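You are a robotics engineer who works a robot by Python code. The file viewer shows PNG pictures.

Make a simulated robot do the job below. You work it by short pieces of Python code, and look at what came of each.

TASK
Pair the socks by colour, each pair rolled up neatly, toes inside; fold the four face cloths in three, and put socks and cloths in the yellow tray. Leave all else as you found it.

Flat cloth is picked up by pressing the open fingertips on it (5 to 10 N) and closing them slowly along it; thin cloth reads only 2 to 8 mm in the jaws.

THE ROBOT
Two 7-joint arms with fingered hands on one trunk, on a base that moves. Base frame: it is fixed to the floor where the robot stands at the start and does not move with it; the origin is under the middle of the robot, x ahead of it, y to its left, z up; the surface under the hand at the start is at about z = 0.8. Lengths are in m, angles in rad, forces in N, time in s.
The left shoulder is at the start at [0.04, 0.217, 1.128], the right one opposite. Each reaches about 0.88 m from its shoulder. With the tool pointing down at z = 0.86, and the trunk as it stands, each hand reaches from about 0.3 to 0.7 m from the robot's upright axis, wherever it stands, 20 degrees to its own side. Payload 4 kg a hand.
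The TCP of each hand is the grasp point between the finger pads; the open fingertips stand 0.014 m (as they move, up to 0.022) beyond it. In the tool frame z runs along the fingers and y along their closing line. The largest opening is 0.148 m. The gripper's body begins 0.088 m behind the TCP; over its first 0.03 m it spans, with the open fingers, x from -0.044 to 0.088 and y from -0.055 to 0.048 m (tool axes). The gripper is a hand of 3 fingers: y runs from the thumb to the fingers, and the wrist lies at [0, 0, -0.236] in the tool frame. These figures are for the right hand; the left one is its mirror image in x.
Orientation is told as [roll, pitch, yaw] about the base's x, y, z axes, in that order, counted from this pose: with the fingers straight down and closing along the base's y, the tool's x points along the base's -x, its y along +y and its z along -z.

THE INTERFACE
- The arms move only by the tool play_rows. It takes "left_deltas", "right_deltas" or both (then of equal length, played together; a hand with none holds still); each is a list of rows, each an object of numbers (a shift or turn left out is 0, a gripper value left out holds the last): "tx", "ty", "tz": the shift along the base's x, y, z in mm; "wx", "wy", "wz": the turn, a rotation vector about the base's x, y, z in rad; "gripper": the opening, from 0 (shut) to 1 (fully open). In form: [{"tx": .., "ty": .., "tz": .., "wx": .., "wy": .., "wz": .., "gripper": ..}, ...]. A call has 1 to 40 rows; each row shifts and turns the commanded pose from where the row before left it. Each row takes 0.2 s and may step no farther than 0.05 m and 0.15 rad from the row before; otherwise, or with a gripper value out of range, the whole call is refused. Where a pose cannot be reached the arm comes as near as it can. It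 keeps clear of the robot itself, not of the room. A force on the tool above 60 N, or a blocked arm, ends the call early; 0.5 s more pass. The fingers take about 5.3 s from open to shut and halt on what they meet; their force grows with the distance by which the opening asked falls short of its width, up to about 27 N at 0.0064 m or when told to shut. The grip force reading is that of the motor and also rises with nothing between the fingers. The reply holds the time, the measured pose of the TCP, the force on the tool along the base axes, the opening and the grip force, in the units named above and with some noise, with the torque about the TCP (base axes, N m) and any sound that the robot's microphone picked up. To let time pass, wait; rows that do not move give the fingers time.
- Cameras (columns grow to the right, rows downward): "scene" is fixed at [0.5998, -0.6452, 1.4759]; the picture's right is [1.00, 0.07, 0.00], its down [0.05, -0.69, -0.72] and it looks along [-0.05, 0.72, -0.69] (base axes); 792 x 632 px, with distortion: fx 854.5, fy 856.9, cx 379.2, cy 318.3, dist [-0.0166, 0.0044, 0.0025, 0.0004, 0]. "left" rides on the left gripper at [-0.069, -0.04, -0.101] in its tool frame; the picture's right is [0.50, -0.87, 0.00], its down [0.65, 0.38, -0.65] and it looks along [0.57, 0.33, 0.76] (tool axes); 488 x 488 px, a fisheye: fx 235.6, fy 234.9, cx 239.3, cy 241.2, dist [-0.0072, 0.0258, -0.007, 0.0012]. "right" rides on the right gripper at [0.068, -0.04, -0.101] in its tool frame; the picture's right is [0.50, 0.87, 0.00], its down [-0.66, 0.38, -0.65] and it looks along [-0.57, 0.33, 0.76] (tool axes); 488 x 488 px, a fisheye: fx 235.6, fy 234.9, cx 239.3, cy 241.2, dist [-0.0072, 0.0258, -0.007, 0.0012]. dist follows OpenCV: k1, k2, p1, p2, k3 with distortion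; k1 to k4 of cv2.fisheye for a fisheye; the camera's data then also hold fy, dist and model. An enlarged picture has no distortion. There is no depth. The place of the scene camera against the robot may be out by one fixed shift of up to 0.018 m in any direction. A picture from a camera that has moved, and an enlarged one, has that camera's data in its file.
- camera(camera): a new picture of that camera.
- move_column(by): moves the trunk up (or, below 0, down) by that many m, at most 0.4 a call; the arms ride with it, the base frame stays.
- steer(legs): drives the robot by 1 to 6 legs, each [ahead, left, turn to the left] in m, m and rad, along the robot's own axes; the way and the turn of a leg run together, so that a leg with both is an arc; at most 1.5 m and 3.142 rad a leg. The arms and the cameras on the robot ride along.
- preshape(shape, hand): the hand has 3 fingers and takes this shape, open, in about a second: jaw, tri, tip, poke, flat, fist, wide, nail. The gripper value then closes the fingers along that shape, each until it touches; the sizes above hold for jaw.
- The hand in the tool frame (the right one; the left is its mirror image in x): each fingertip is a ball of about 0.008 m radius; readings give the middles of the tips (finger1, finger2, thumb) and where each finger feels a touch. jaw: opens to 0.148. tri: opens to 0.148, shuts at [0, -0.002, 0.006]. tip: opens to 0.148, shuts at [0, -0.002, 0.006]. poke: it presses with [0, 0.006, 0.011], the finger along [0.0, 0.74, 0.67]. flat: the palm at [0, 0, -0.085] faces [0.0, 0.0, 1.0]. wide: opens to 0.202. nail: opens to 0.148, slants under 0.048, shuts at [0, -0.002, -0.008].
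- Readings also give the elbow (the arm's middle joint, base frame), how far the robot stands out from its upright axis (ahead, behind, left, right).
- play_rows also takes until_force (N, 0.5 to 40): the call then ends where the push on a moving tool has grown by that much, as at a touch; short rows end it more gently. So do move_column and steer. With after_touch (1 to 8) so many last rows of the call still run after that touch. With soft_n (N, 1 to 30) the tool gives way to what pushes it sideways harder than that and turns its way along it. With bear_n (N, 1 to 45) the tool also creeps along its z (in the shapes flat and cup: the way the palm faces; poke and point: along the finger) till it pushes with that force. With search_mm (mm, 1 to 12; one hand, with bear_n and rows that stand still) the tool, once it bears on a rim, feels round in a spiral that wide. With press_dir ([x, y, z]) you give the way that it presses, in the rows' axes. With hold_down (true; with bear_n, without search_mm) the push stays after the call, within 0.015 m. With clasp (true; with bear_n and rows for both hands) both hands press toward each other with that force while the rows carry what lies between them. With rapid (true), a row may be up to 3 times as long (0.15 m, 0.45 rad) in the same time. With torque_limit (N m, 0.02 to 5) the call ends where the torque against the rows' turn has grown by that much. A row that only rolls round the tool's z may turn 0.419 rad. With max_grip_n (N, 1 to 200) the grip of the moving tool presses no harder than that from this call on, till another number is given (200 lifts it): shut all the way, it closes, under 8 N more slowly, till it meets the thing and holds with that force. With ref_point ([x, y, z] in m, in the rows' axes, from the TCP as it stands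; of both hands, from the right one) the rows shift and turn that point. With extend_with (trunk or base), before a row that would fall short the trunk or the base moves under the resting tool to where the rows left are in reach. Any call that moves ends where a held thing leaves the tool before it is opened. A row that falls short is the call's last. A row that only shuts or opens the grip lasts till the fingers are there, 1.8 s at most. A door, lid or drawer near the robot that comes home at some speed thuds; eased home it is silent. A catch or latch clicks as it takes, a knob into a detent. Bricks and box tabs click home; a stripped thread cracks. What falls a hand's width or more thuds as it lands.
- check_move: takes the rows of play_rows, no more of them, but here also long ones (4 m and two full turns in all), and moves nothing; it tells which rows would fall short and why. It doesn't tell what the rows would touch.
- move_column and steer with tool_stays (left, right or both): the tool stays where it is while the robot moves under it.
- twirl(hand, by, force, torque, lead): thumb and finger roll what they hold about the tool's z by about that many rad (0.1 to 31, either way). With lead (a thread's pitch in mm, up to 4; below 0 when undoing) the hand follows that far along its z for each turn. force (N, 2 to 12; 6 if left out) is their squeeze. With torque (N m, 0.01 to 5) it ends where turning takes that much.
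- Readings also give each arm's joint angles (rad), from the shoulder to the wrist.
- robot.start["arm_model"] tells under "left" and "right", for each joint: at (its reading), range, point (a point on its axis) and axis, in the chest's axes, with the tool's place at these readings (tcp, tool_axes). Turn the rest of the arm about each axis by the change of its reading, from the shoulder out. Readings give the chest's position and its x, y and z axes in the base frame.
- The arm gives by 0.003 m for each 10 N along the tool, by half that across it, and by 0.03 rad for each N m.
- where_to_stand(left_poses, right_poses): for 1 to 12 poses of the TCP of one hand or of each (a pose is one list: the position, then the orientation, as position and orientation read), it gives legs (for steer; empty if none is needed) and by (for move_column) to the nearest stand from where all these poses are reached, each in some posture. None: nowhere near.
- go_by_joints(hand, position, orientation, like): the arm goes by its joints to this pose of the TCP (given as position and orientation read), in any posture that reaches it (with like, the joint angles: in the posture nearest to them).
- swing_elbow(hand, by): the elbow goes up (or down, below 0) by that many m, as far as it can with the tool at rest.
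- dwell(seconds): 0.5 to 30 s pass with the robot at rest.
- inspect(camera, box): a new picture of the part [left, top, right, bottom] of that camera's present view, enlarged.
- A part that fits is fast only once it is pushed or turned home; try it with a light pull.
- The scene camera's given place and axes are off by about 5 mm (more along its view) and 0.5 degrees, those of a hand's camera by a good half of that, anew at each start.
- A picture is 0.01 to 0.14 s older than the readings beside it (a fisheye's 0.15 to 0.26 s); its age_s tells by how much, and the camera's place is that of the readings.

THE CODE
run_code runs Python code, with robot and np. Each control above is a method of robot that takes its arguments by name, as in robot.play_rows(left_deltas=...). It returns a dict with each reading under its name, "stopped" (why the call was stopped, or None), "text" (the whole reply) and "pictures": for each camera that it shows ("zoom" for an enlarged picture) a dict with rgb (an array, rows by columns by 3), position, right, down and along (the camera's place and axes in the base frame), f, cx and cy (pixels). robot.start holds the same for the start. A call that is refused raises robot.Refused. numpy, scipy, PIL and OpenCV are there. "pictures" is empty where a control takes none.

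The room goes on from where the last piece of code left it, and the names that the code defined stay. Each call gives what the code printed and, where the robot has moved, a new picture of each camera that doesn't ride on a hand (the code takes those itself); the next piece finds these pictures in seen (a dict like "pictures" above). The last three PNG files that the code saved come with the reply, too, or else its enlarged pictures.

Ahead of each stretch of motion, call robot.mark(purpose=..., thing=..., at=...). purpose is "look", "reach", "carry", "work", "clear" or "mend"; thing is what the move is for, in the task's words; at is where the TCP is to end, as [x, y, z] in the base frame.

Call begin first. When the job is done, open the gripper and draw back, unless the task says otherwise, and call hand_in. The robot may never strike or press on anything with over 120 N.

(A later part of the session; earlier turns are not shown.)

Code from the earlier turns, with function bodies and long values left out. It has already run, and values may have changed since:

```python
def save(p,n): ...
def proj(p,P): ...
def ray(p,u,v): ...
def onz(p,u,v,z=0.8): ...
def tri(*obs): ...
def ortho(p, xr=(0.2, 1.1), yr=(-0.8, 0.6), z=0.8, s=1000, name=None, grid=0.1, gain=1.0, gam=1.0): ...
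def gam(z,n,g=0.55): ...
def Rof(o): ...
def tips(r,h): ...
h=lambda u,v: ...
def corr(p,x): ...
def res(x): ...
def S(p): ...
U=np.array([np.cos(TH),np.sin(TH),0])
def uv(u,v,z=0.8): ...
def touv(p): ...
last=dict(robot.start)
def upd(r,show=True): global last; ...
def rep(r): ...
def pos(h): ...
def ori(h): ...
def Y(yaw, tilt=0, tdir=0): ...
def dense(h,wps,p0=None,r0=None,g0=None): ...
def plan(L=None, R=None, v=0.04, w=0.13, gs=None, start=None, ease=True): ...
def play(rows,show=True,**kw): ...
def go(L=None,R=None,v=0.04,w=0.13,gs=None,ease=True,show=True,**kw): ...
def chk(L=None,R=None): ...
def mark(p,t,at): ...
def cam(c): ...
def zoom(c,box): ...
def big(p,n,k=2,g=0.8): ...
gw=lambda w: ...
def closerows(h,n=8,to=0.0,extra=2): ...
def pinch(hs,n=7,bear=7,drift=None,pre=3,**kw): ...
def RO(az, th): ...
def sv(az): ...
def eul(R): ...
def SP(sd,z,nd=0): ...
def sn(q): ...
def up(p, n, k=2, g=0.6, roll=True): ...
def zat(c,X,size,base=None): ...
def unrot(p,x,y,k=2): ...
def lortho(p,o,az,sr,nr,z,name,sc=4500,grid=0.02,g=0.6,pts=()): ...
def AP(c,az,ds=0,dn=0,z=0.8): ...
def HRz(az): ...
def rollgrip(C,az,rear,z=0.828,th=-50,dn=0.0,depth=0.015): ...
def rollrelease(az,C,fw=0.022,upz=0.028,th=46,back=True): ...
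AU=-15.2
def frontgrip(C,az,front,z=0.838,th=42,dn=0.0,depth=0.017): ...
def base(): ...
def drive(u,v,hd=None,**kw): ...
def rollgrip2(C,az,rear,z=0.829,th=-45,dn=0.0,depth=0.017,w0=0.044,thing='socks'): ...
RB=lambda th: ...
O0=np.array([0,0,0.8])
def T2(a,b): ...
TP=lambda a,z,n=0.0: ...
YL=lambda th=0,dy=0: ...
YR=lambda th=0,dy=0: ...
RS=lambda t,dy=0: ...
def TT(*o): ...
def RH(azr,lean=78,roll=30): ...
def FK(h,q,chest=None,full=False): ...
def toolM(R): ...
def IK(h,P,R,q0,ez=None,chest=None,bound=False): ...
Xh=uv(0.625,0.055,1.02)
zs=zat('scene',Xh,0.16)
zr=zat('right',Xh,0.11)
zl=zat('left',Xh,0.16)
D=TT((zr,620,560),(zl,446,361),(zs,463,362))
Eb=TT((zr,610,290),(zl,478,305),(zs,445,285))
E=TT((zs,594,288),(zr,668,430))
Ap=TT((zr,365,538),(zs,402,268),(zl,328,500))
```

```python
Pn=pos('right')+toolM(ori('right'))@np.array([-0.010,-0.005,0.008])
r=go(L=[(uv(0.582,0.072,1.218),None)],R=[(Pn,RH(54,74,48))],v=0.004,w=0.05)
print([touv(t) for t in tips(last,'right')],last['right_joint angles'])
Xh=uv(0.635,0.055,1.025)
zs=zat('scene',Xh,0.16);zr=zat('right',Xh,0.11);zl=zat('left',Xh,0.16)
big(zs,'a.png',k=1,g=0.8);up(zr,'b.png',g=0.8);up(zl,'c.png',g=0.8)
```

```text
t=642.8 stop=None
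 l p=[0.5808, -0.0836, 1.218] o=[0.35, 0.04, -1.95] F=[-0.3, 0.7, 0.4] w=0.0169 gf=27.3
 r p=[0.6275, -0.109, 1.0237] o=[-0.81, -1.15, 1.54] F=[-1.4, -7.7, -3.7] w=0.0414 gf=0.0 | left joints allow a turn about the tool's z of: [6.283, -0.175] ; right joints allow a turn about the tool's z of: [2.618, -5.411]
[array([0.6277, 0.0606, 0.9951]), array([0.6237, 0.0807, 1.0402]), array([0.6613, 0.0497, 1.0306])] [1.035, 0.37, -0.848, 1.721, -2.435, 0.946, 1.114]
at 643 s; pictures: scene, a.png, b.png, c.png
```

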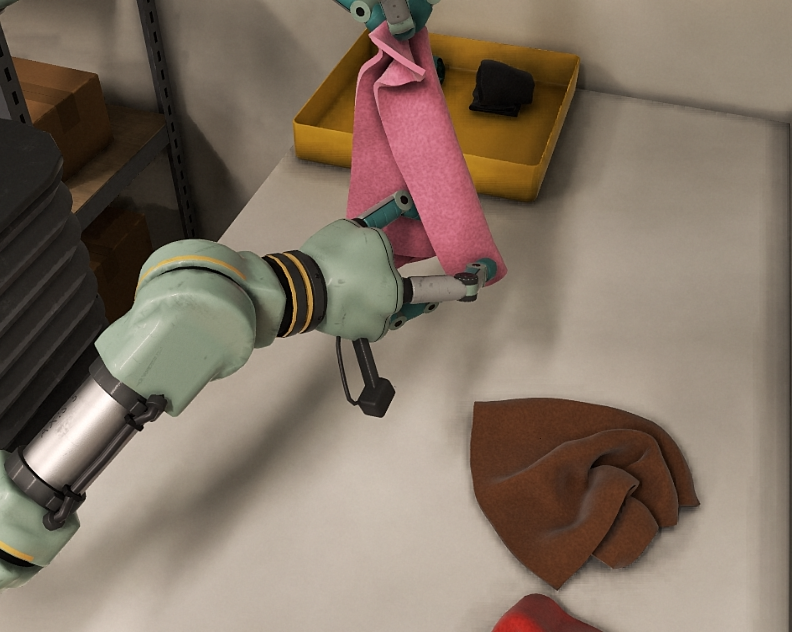

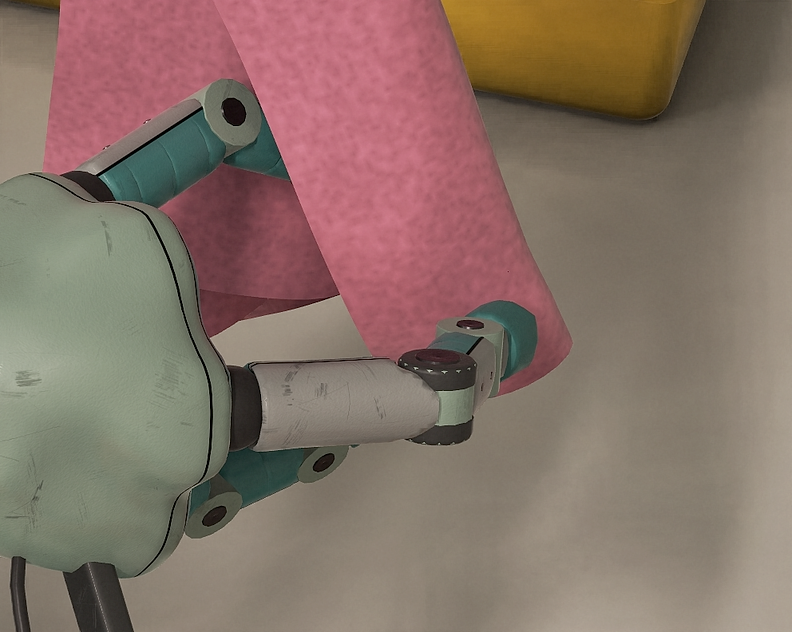

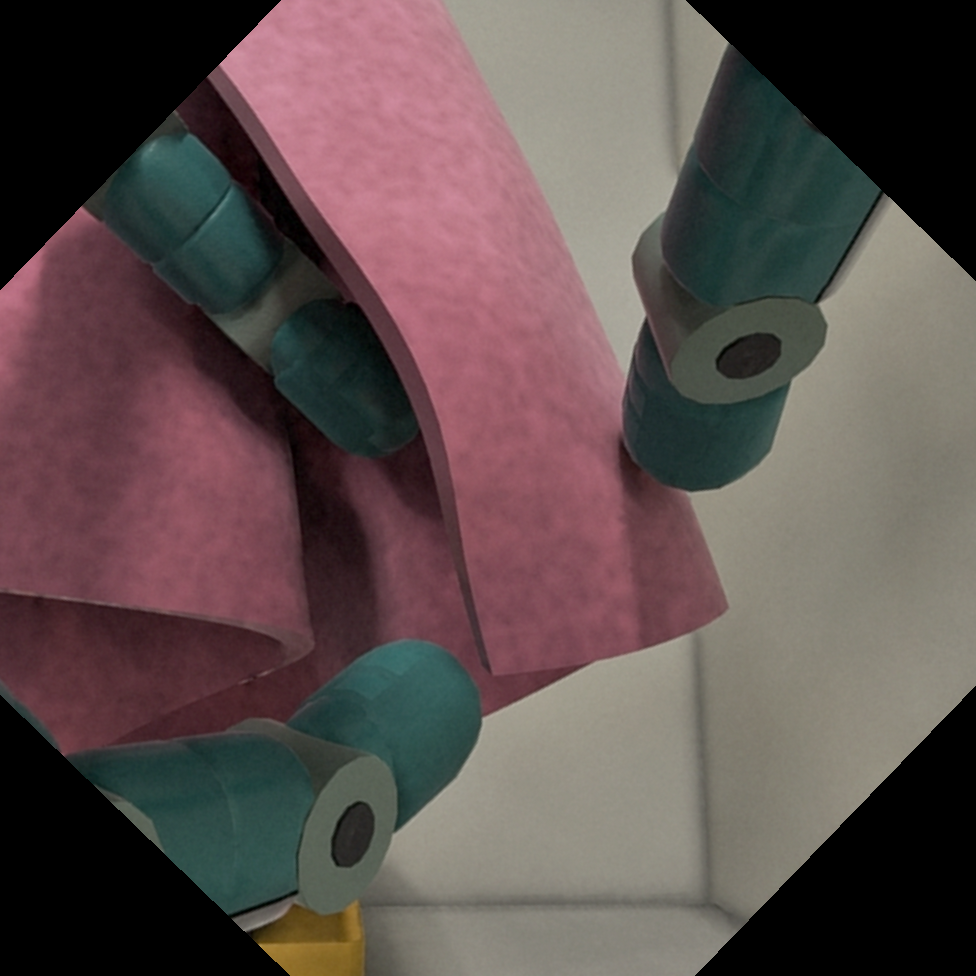

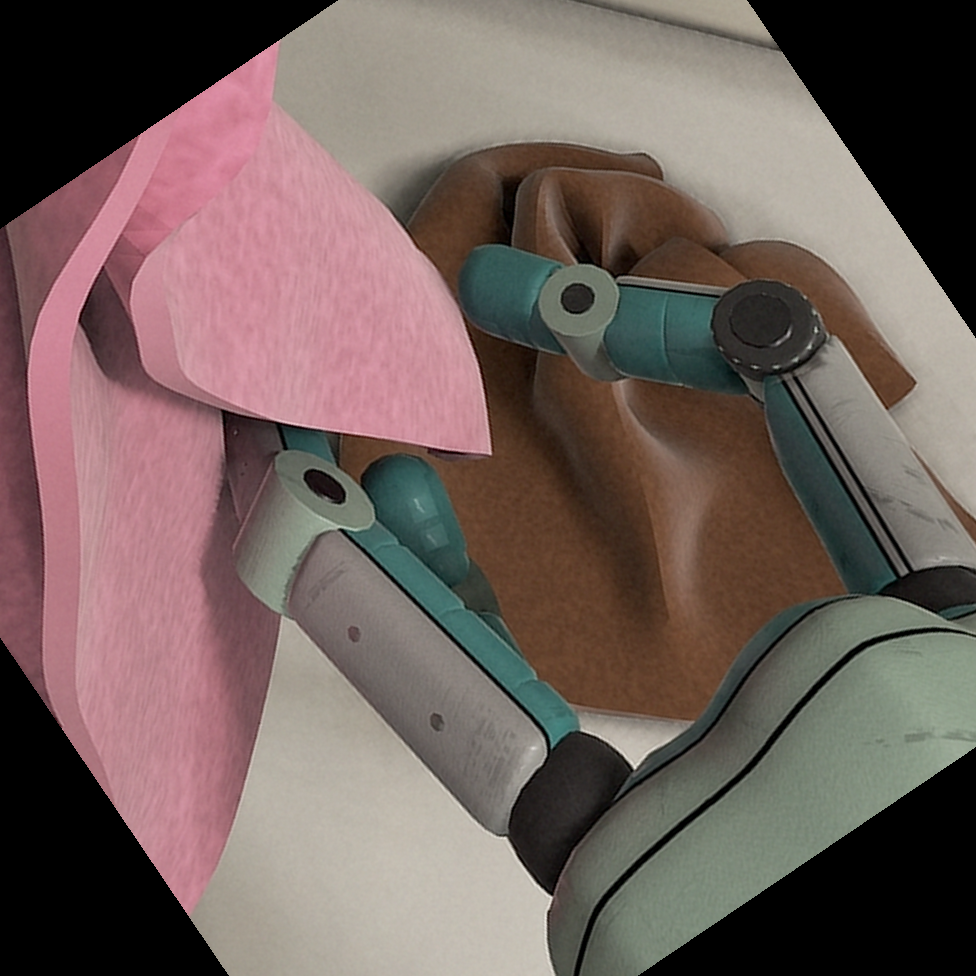

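```python
Pn=pos('right')+toolM(ori('right'))@np.array([-0.002,-0.005,-0.002])
r=go(R=[(Pn,None,0.0)],gs=0.05,ease=False)
r=play({'right_deltas':[{}]*2},show=False)
print(last['right_grip_width'],last['right_gripper_force'],last['right_fingertips'])
up(zat('right',pos('right'),0.11),'b.png',g=0.8)
Lw=[(uv(0.582,0.085,1.205),YL(-20,110)),(uv(0.585,0.105,1.16),YL(-24,50)),(uv(0.59,0.10,1.11),YL(-28,-10))]
Rw=[(uv(0.62,0.01,1.035),RH(50,62,42)),(uv(0.60,-0.06,1.07),RH(28,42,52)),(uv(0.59,-0.097,1.11),YR(-28,15))]
for a,b in zip(Lw,Rw): print(np.linalg.norm(a[0]-b[0]))
print((ori('right').inv()*Rw[-1][1]).magnitude(),[ (Rw[i][1].inv()*Rw[i+1][1]).magnitude() for i in range(2)])
qq=np.array(last['right_joint angles'])
for w_ in Rw:
    qq,e,pts=IK('right',w_[0],w_[1],qq,1.05);print(np.round(qq,2),e)
c=chk(Lw,Rw)
```

```text
t=645.5 stop=None
 l p=[0.5804, -0.0844, 1.2186] o=[0.35, 0.04, -1.95] F=[-0.5, 1.0, 0.1] w=0.0169 gf=26.5
 r p=[0.6294, -0.1131, 1.0271] o=[-0.81, -1.15, 1.54] F=[-0.9, -7.1, -4.4] w=0.0153 gf=26.9 | right joints allow a turn about the tool's z of: [2.618, -5.411]
0.0153 26.8 [[0.0055, 0.0049, 0.0001], [-0.0045, 0.0041, 0.0011], [0.0009, -0.0107, 0.0026]]
0.18965494984312972
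0.18854707634964793
0.197
1.0752265290994851 [0.4634304194855065, 0.6331848493174791]
[ 1.28  0.54 -1.09  1.79 -2.37  1.06  1.43] 2.4750841257126107e-06
[ 1.28  0.34 -0.71  1.83 -3.02  2.23  0.95] 1.884021804442377e-05
[ 1.47  0.27 -0.77  1.64 -3.77  3.14 -0.36] 0.006146401255642801
every row is in reach
left fingertips at the last pose, as now bent (base frame): [[0.593, -0.052, 1.106], [0.592, -0.062, 1.107], [0.608, -0.057, 1.111]]
right fingertips at the last pose, as now bent (base frame): [[0.539, -0.251, 1.107], [0.544, -0.241, 1.108], [0.554, -0.253, 1.113]]
at 646 s; pictures: scene, b.png
```

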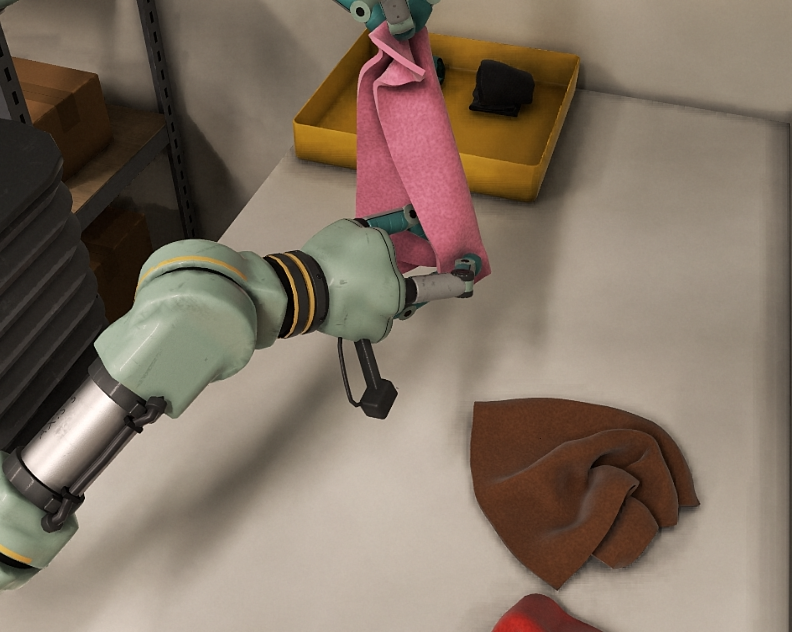

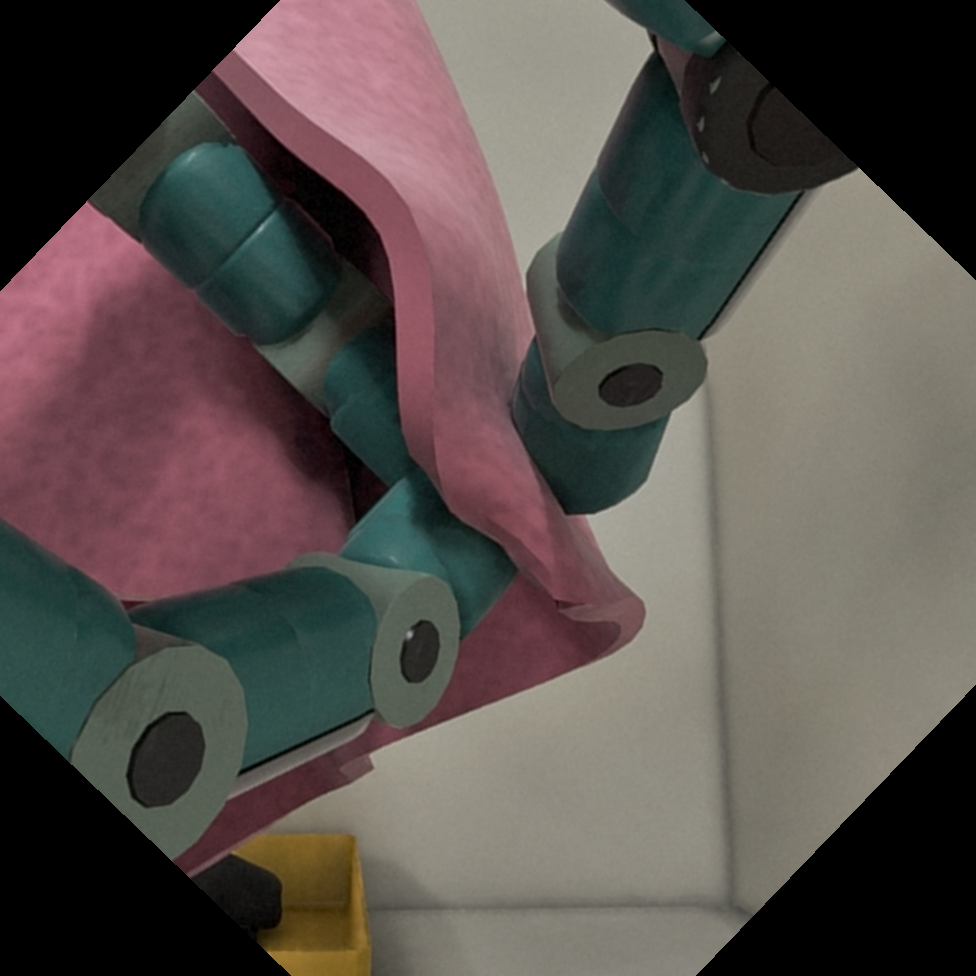

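```python
mark('work','pink face cloth',uv(0.59,0.10,1.11))
r=go(L=Lw,R=Rw,v=0.02,w=0.12)
print(last['right_joint angles'],touv(last['right_elbow']),touv(pos('left')),touv(pos('right')))
Xh=uv(0.59,0.0,1.0)
zs=zat('scene',Xh,0.36);zr=zat('right',Xh,0.3);zl=zat('left',Xh,0.3)
big(zs,'a.png',k=1,g=0.8);up(zr,'b.png',g=0.8);up(zl,'c.png',g=0.8)
```

```text
t=651.4 stop=None
 l p=[0.5952, -0.0571, 1.1097] o=[-0.46, 0.16, 1.62] F=[-0.5, 0.4, -0.1] w=0.0161 gf=27.0
 r p=[0.5437, -0.2471, 1.1108] o=[-0.48, -0.12, 1.07] F=[0.3, -2.4, -0.4] w=0.0151 gf=27.4 | left joints allow a turn about the tool's z of: [4.014, -2.443] ; right joints allow a turn about the tool's z of: [2.443, -4.014]
[1.892, 0.436, -1.424, 1.627, -2.409, 2.032, 0.761] [ 0.363  -0.3407  1.242 ] [0.5893 0.101  1.1097] [ 0.5895 -0.0959  1.1108]
at 653 s; pictures: scene, a.png, b.png, c.png
```

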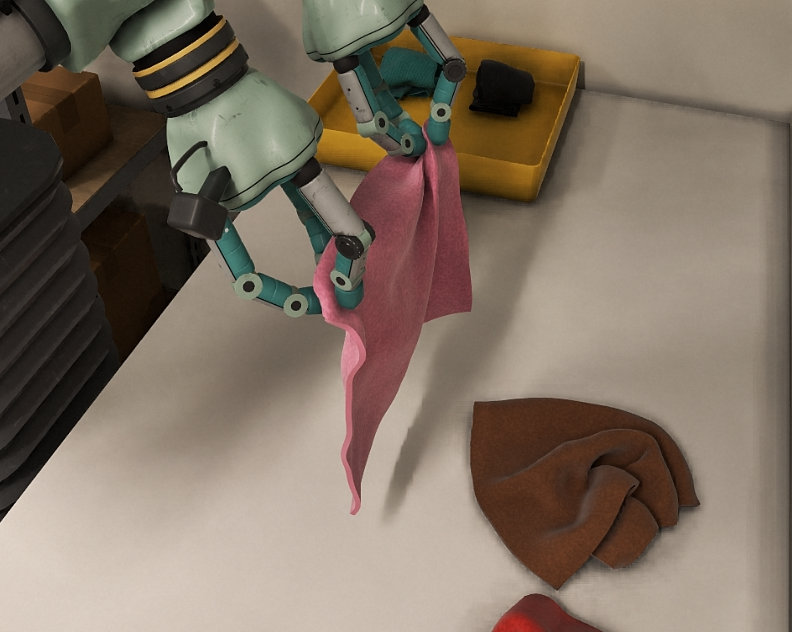

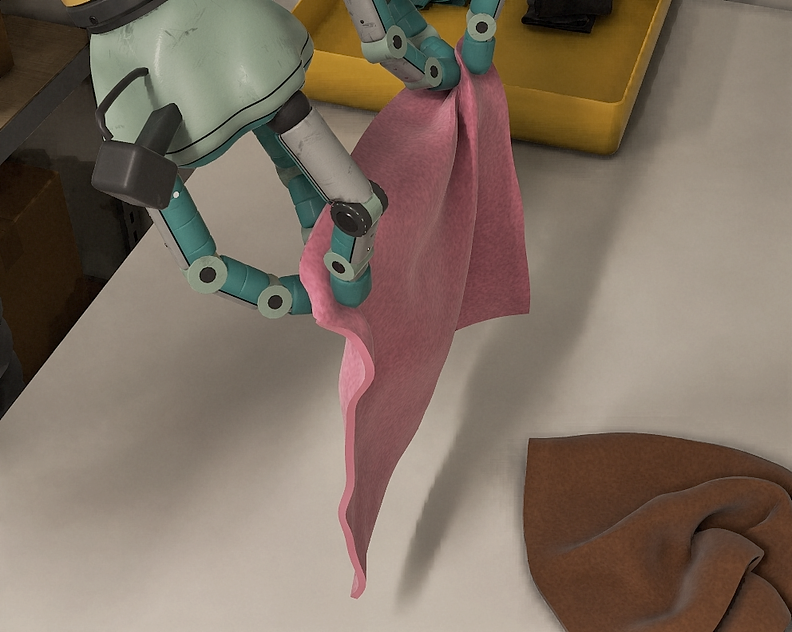

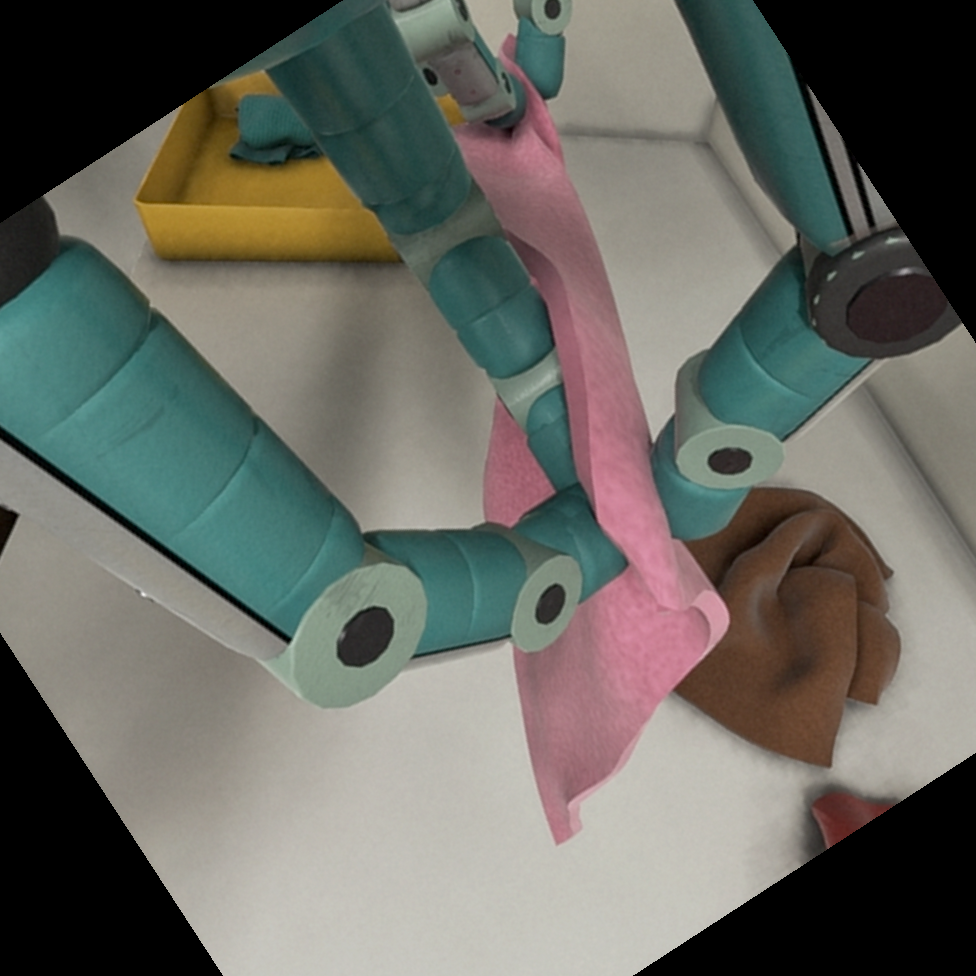

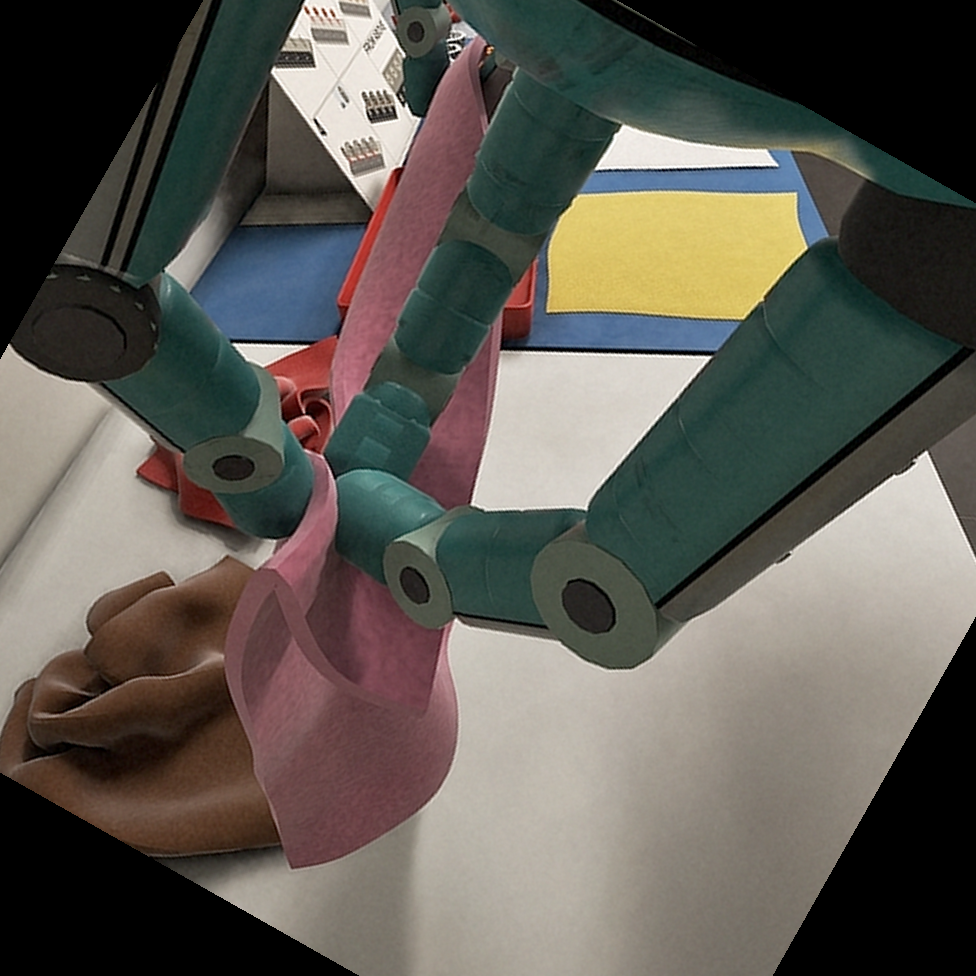

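```python
pr_=[(0.612,1.04,-28),(0.575,0.985,-30),(0.51,0.925,-28),(0.44,0.875,-22),(0.385,0.848,-15),(0.355,0.834,-10)]
off=[(0.0,-0.02,18),(0.015,-0.022,32),(0.022,-0.018,35),(0.026,-0.012,30),(0.028,-0.006,22),(0.03,-0.004,15)]
Rw=[(uv(u,-0.098,z),YR(t,15)) for u,z,t in pr_]
Lw=[(uv(u+a,0.101,z+b),YL(t,dy)) for (u,z,t),(a,b,dy) in zip(pr_,off)]
c=chk(Lw,Rw)
mark('work','pink face cloth',Lw[-1][0])
r=go(L=Lw,R=Rw,v=0.022)
Xh=uv(0.47,0.0,0.8)
zs=zat('scene',Xh,0.4);pr=cam('right');pl=cam('left')
big(zs,'a.png',k=1,g=0.8);up(pr,'b.png',g=0.8);up(pl,'c.png',g=0.8)
```

```text
every row is in reach
left fingertips at the last pose, as now bent (base frame): [[0.394, -0.001, 0.828], [0.397, -0.011, 0.829], [0.409, 0.002, 0.828]]
right fingertips at the last pose, as now bent (base frame): [[0.311, -0.191, 0.832], [0.317, -0.182, 0.832], [0.327, -0.194, 0.833]]
t=658.4 stop=None
 l p=[0.3985, -0.0035, 0.8302] o=[-0.13, 0.12, 2.08] F=[0.1, -0.4, 2.1] w=0.0158 gf=26.9
 r p=[0.3167, -0.1882, 0.8343] o=[-0.17, -0.04, 1.05] F=[1.6, -1.1, 0.2] w=0.0151 gf=27.5 | left joints allow a turn about the tool's z of: [5.76, -1.396] ; right joints allow a turn about the tool's z of: [1.745, -5.236]
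at 658 s; pictures: scene, a.png, b.png, c.png
```

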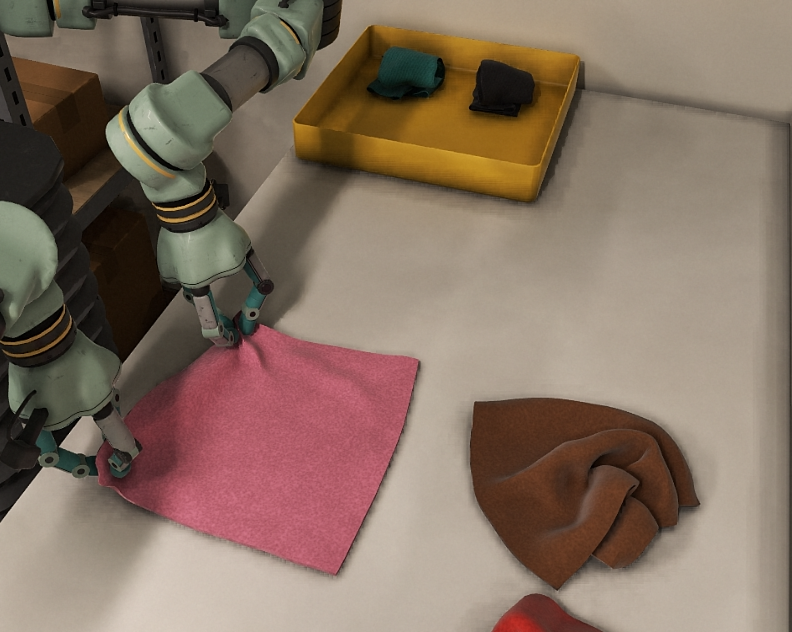

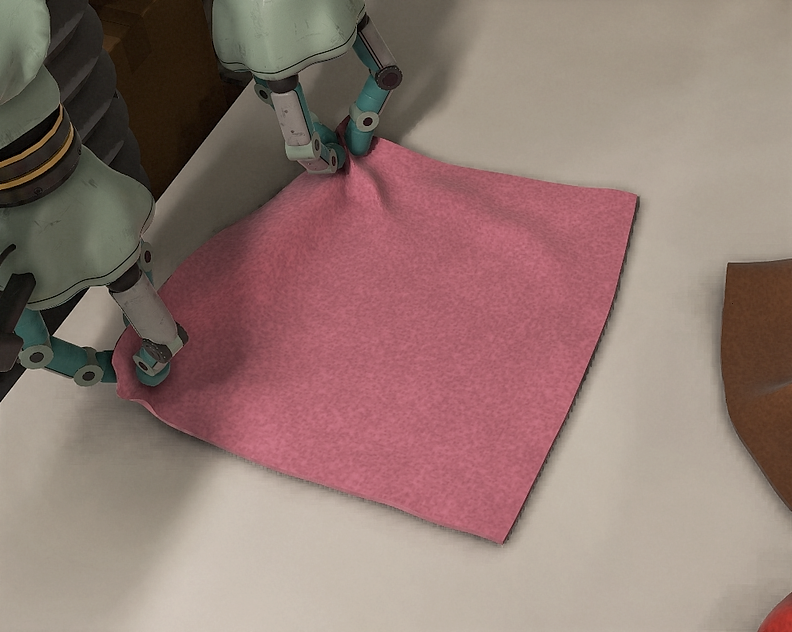

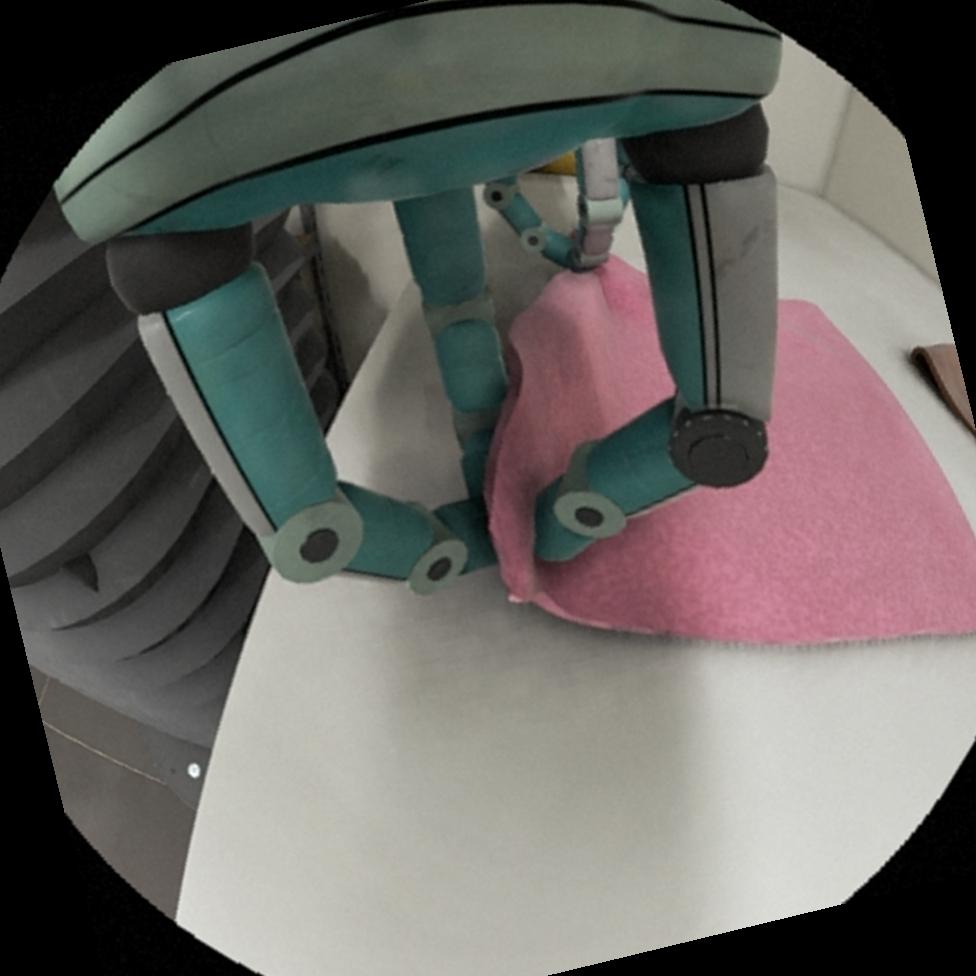

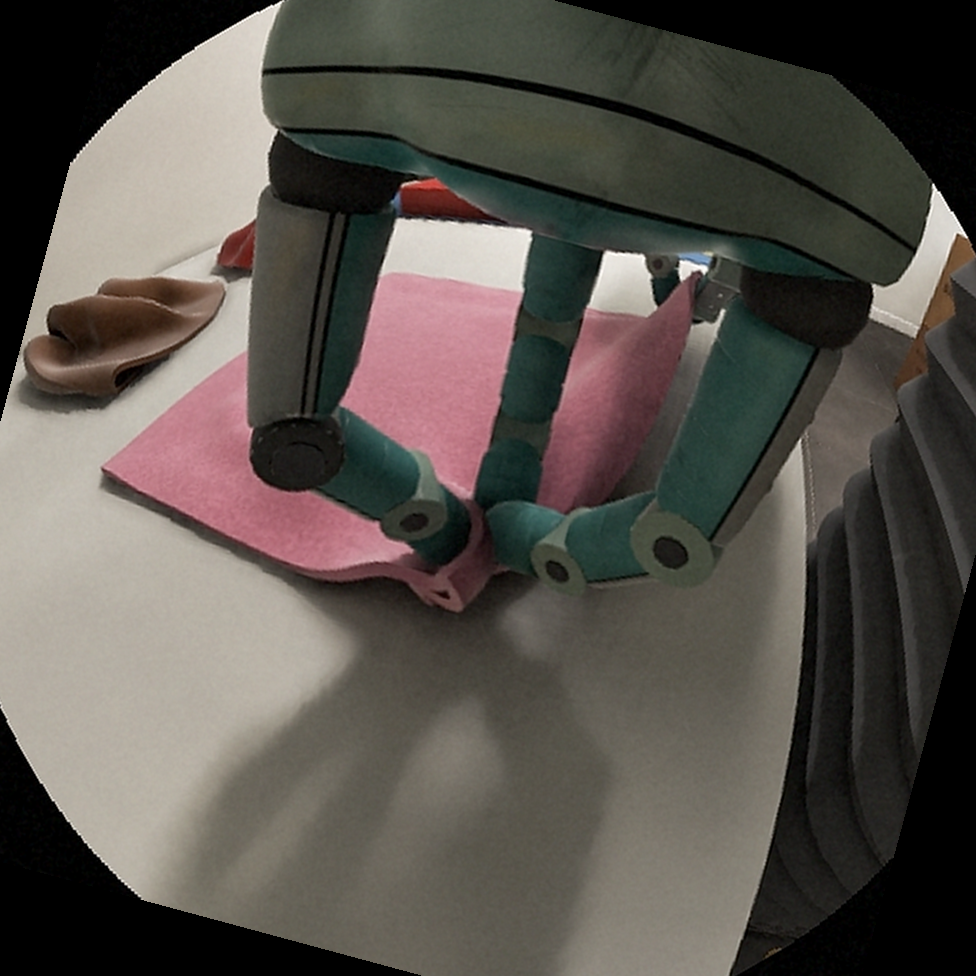

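```python
lortho(zs,O0,AU,(0.30,0.64),(-0.17,0.17),0.803,'a.png',sc=2800,g=0.8)
up(zat('left',pos('left')+[0,0,-0.015],0.1),'b.png',g=0.7)
up(zat('right',pos('left')+[0,0,-0.015],0.14),'c.png',g=0.7)
```

```text
at 658 s; pictures: a.png, b.png, c.png
```

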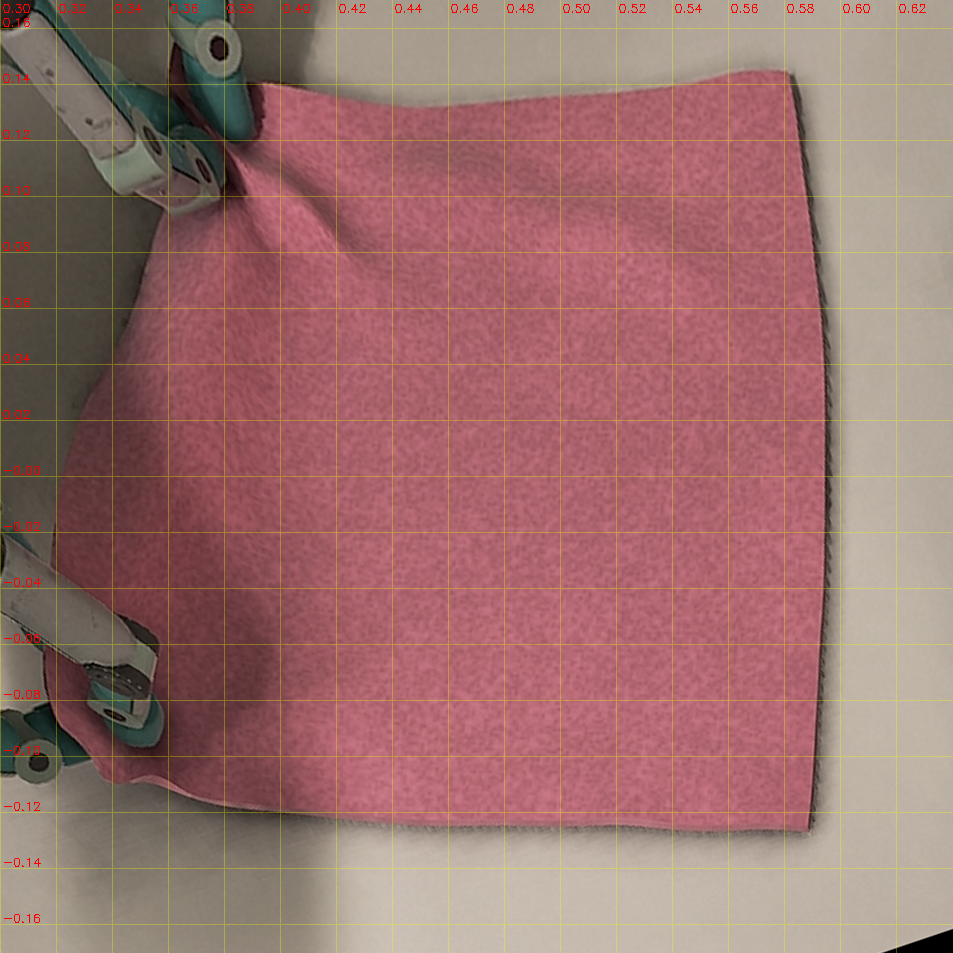

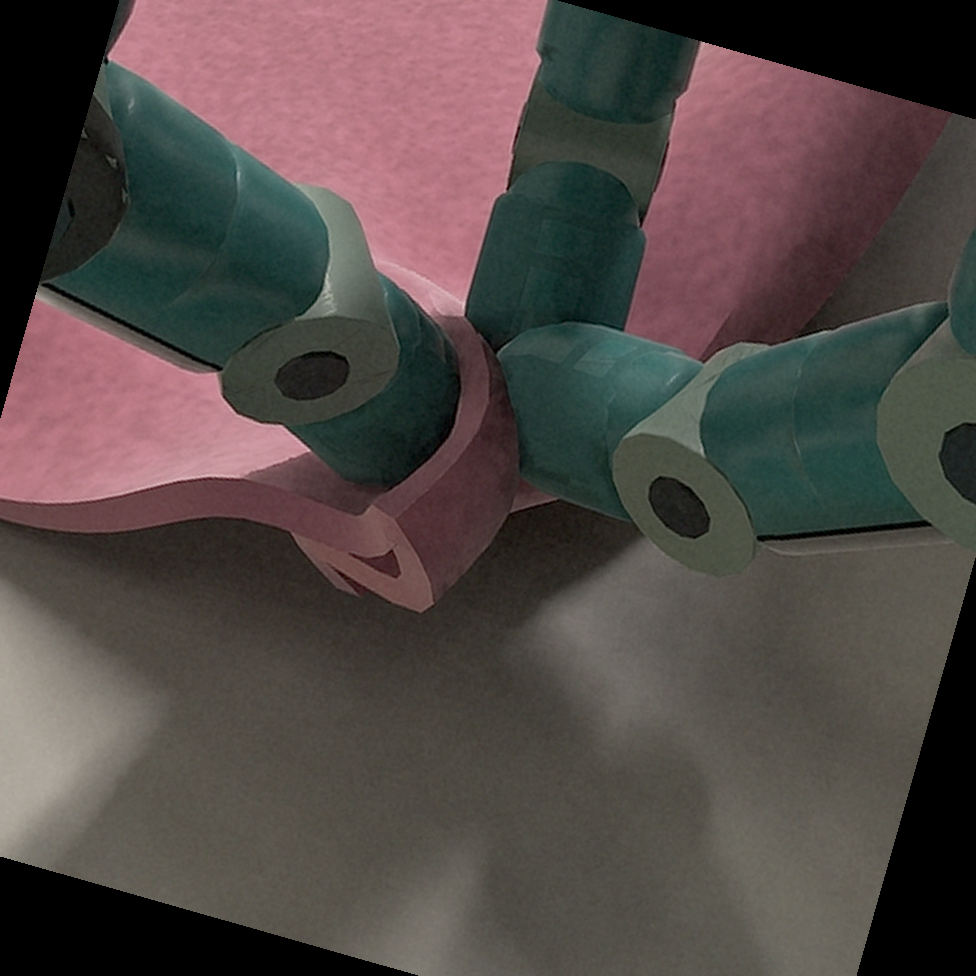

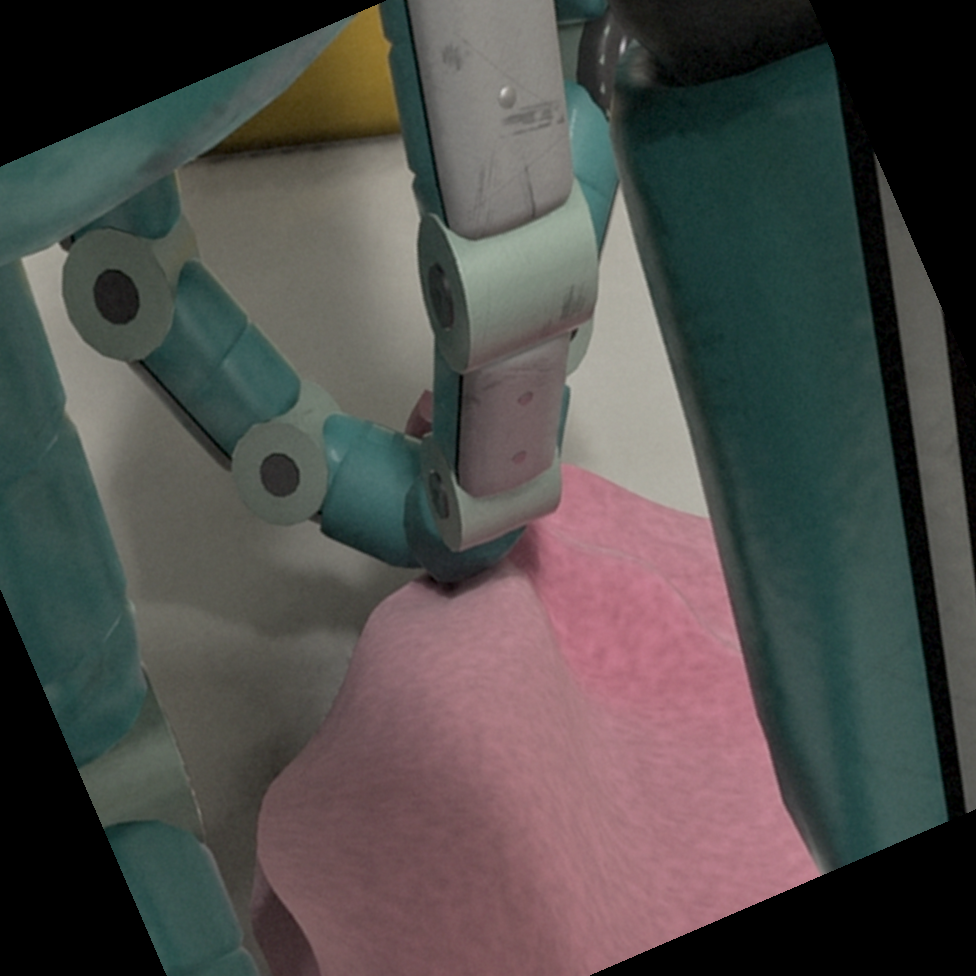

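```python
mark('work','pink face cloth',uv(0.44,0.103,0.835))
Rw=[(uv(0.368,-0.098,0.862),YR(-2,15)),(uv(0.405,-0.099,0.878),YR(15,15)),(uv(0.447,-0.10,0.866),YR(31,15)),(uv(0.470,-0.10,0.838),YR(39,15))]
Lw=[(uv(0.390,0.102,0.855),YL(-2,8)),(uv(0.408,0.103,0.864),YL(15,0)),(uv(0.43,0.104,0.856),YL(31,-6)),(uv(0.443,0.104,0.838),YL(39,-10))]
c=chk(Lw,Rw)
r=go(L=Lw,R=Rw,v=0.012)
Xh=uv(0.47,0.0,0.8)
zs=zat('scene',Xh,0.36)
big(zs,'a.png',k=1,g=0.8);up(zat('right',pos('right')-0.02*U,0.16),'b.png',g=0.8);up(zat('left',pos('left')-0.01*U,0.16),'c.png',g=0.8)
```

```text
every row is in reach
left fingertips at the last pose, as now bent (base frame): [[0.451, -0.012, 0.841], [0.45, -0.021, 0.839], [0.462, -0.014, 0.828]]
right fingertips at the last pose, as now bent (base frame): [[0.422, -0.223, 0.84], [0.427, -0.213, 0.838], [0.433, -0.224, 0.829]]
t=661.8 stop=None
 l p=[0.456, -0.0169, 0.838] o=[0.65, -0.21, 1.58] F=[1.4, -4.1, -1.8] w=0.0154 gf=26.6
 r p=[0.4282, -0.2196, 0.838] o=[0.66, 0.16, 1.1] F=[-0.9, 2.4, -1.3] w=0.0151 gf=27.3 | left joints allow a turn about the tool's z of: [3.316, -2.618] ; right joints allow a turn about the tool's z of: [3.142, -3.142]
at 662 s; pictures: scene, a.png, b.png, c.png
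```

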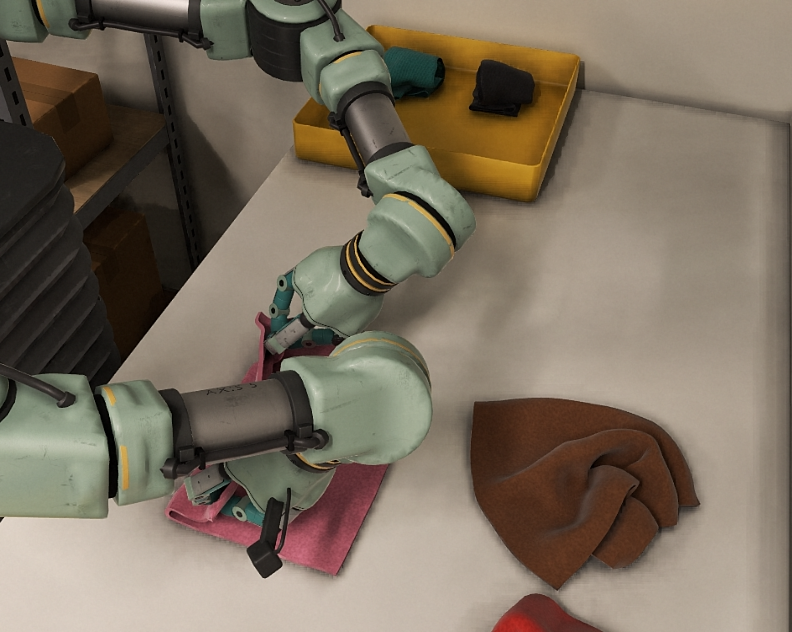

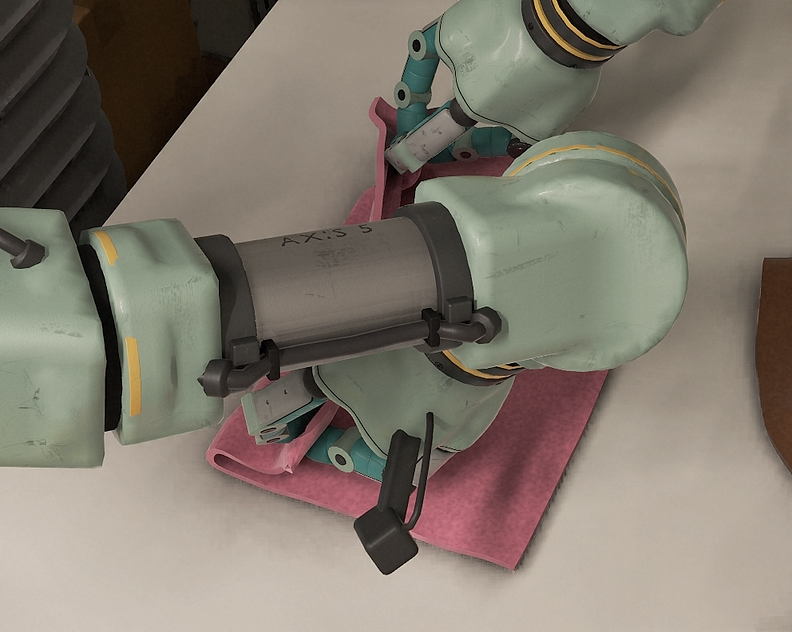

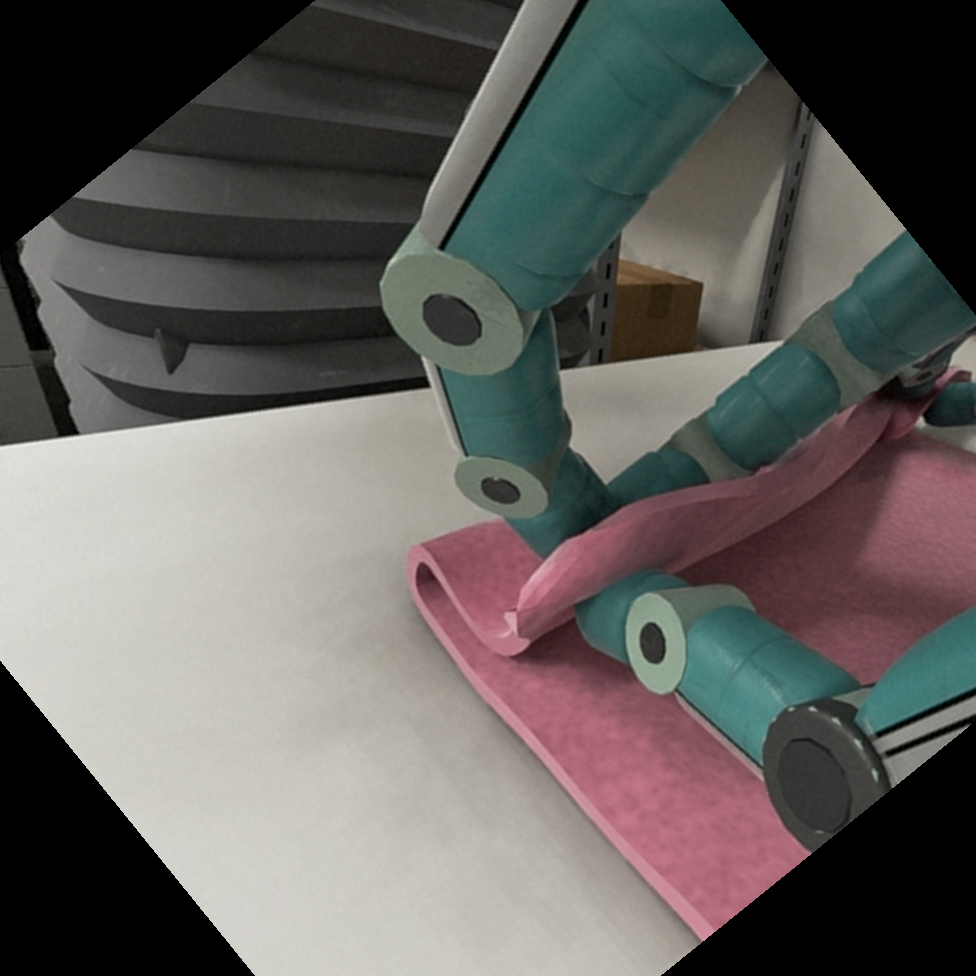

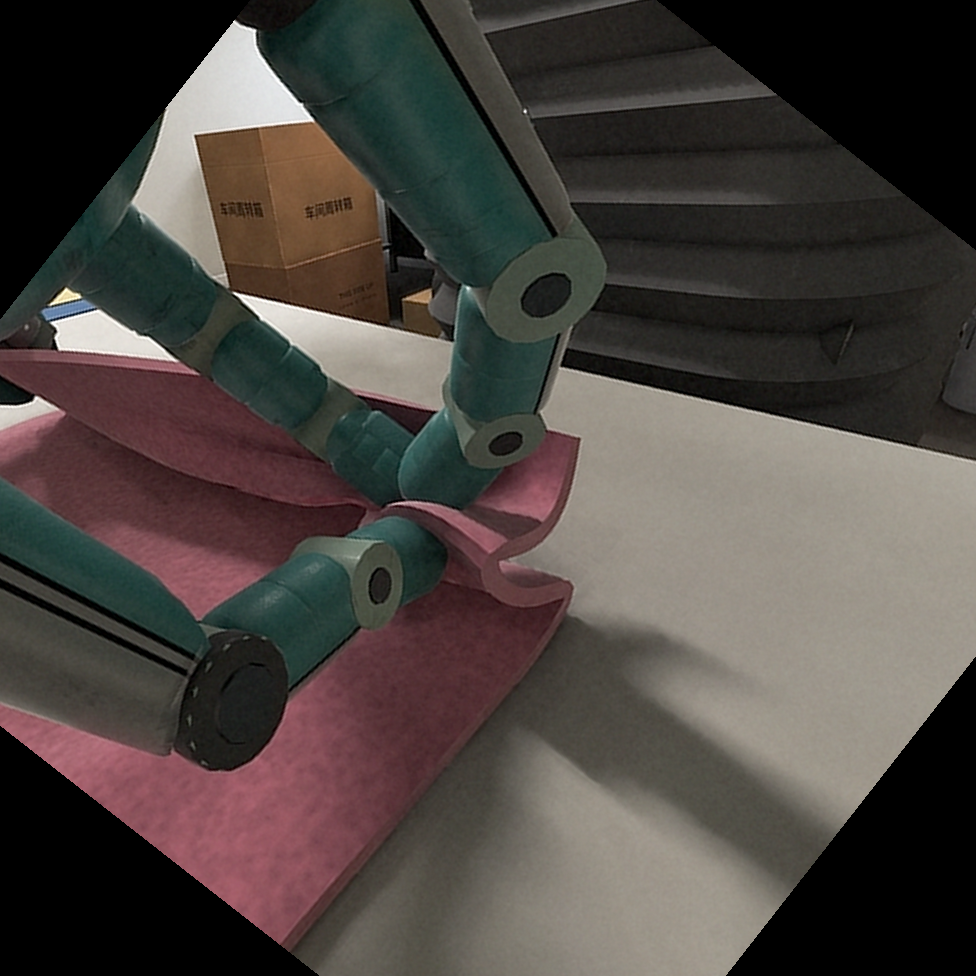

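```python
zr=zat('right',pos('right')-0.02*U,0.16);zl=zat('left',pos('left')-0.01*U,0.16)
print(touv(onz(zs,208,455,0.81)),touv(onz(zr,*unrot(zr,412,570),0.81)))
print(touv(onz(zl,*unrot(zl,570,595),0.812)),touv(onz(zs,515,570,0.803)))
TT((zl,578,438),(zs,376,98))
```

```text
[ 0.4188 -0.1197  0.81  ] [ 0.4222 -0.1198  0.81  ]
[0.4218 0.1305 0.812 ] [ 0.5894 -0.1266  0.803 ]
[0.4061 0.1204 0.843 ] [0.0002 0.0002] d 0.042
at 662 s; pictures: 916_zoom.png, 918_zoom.png
```

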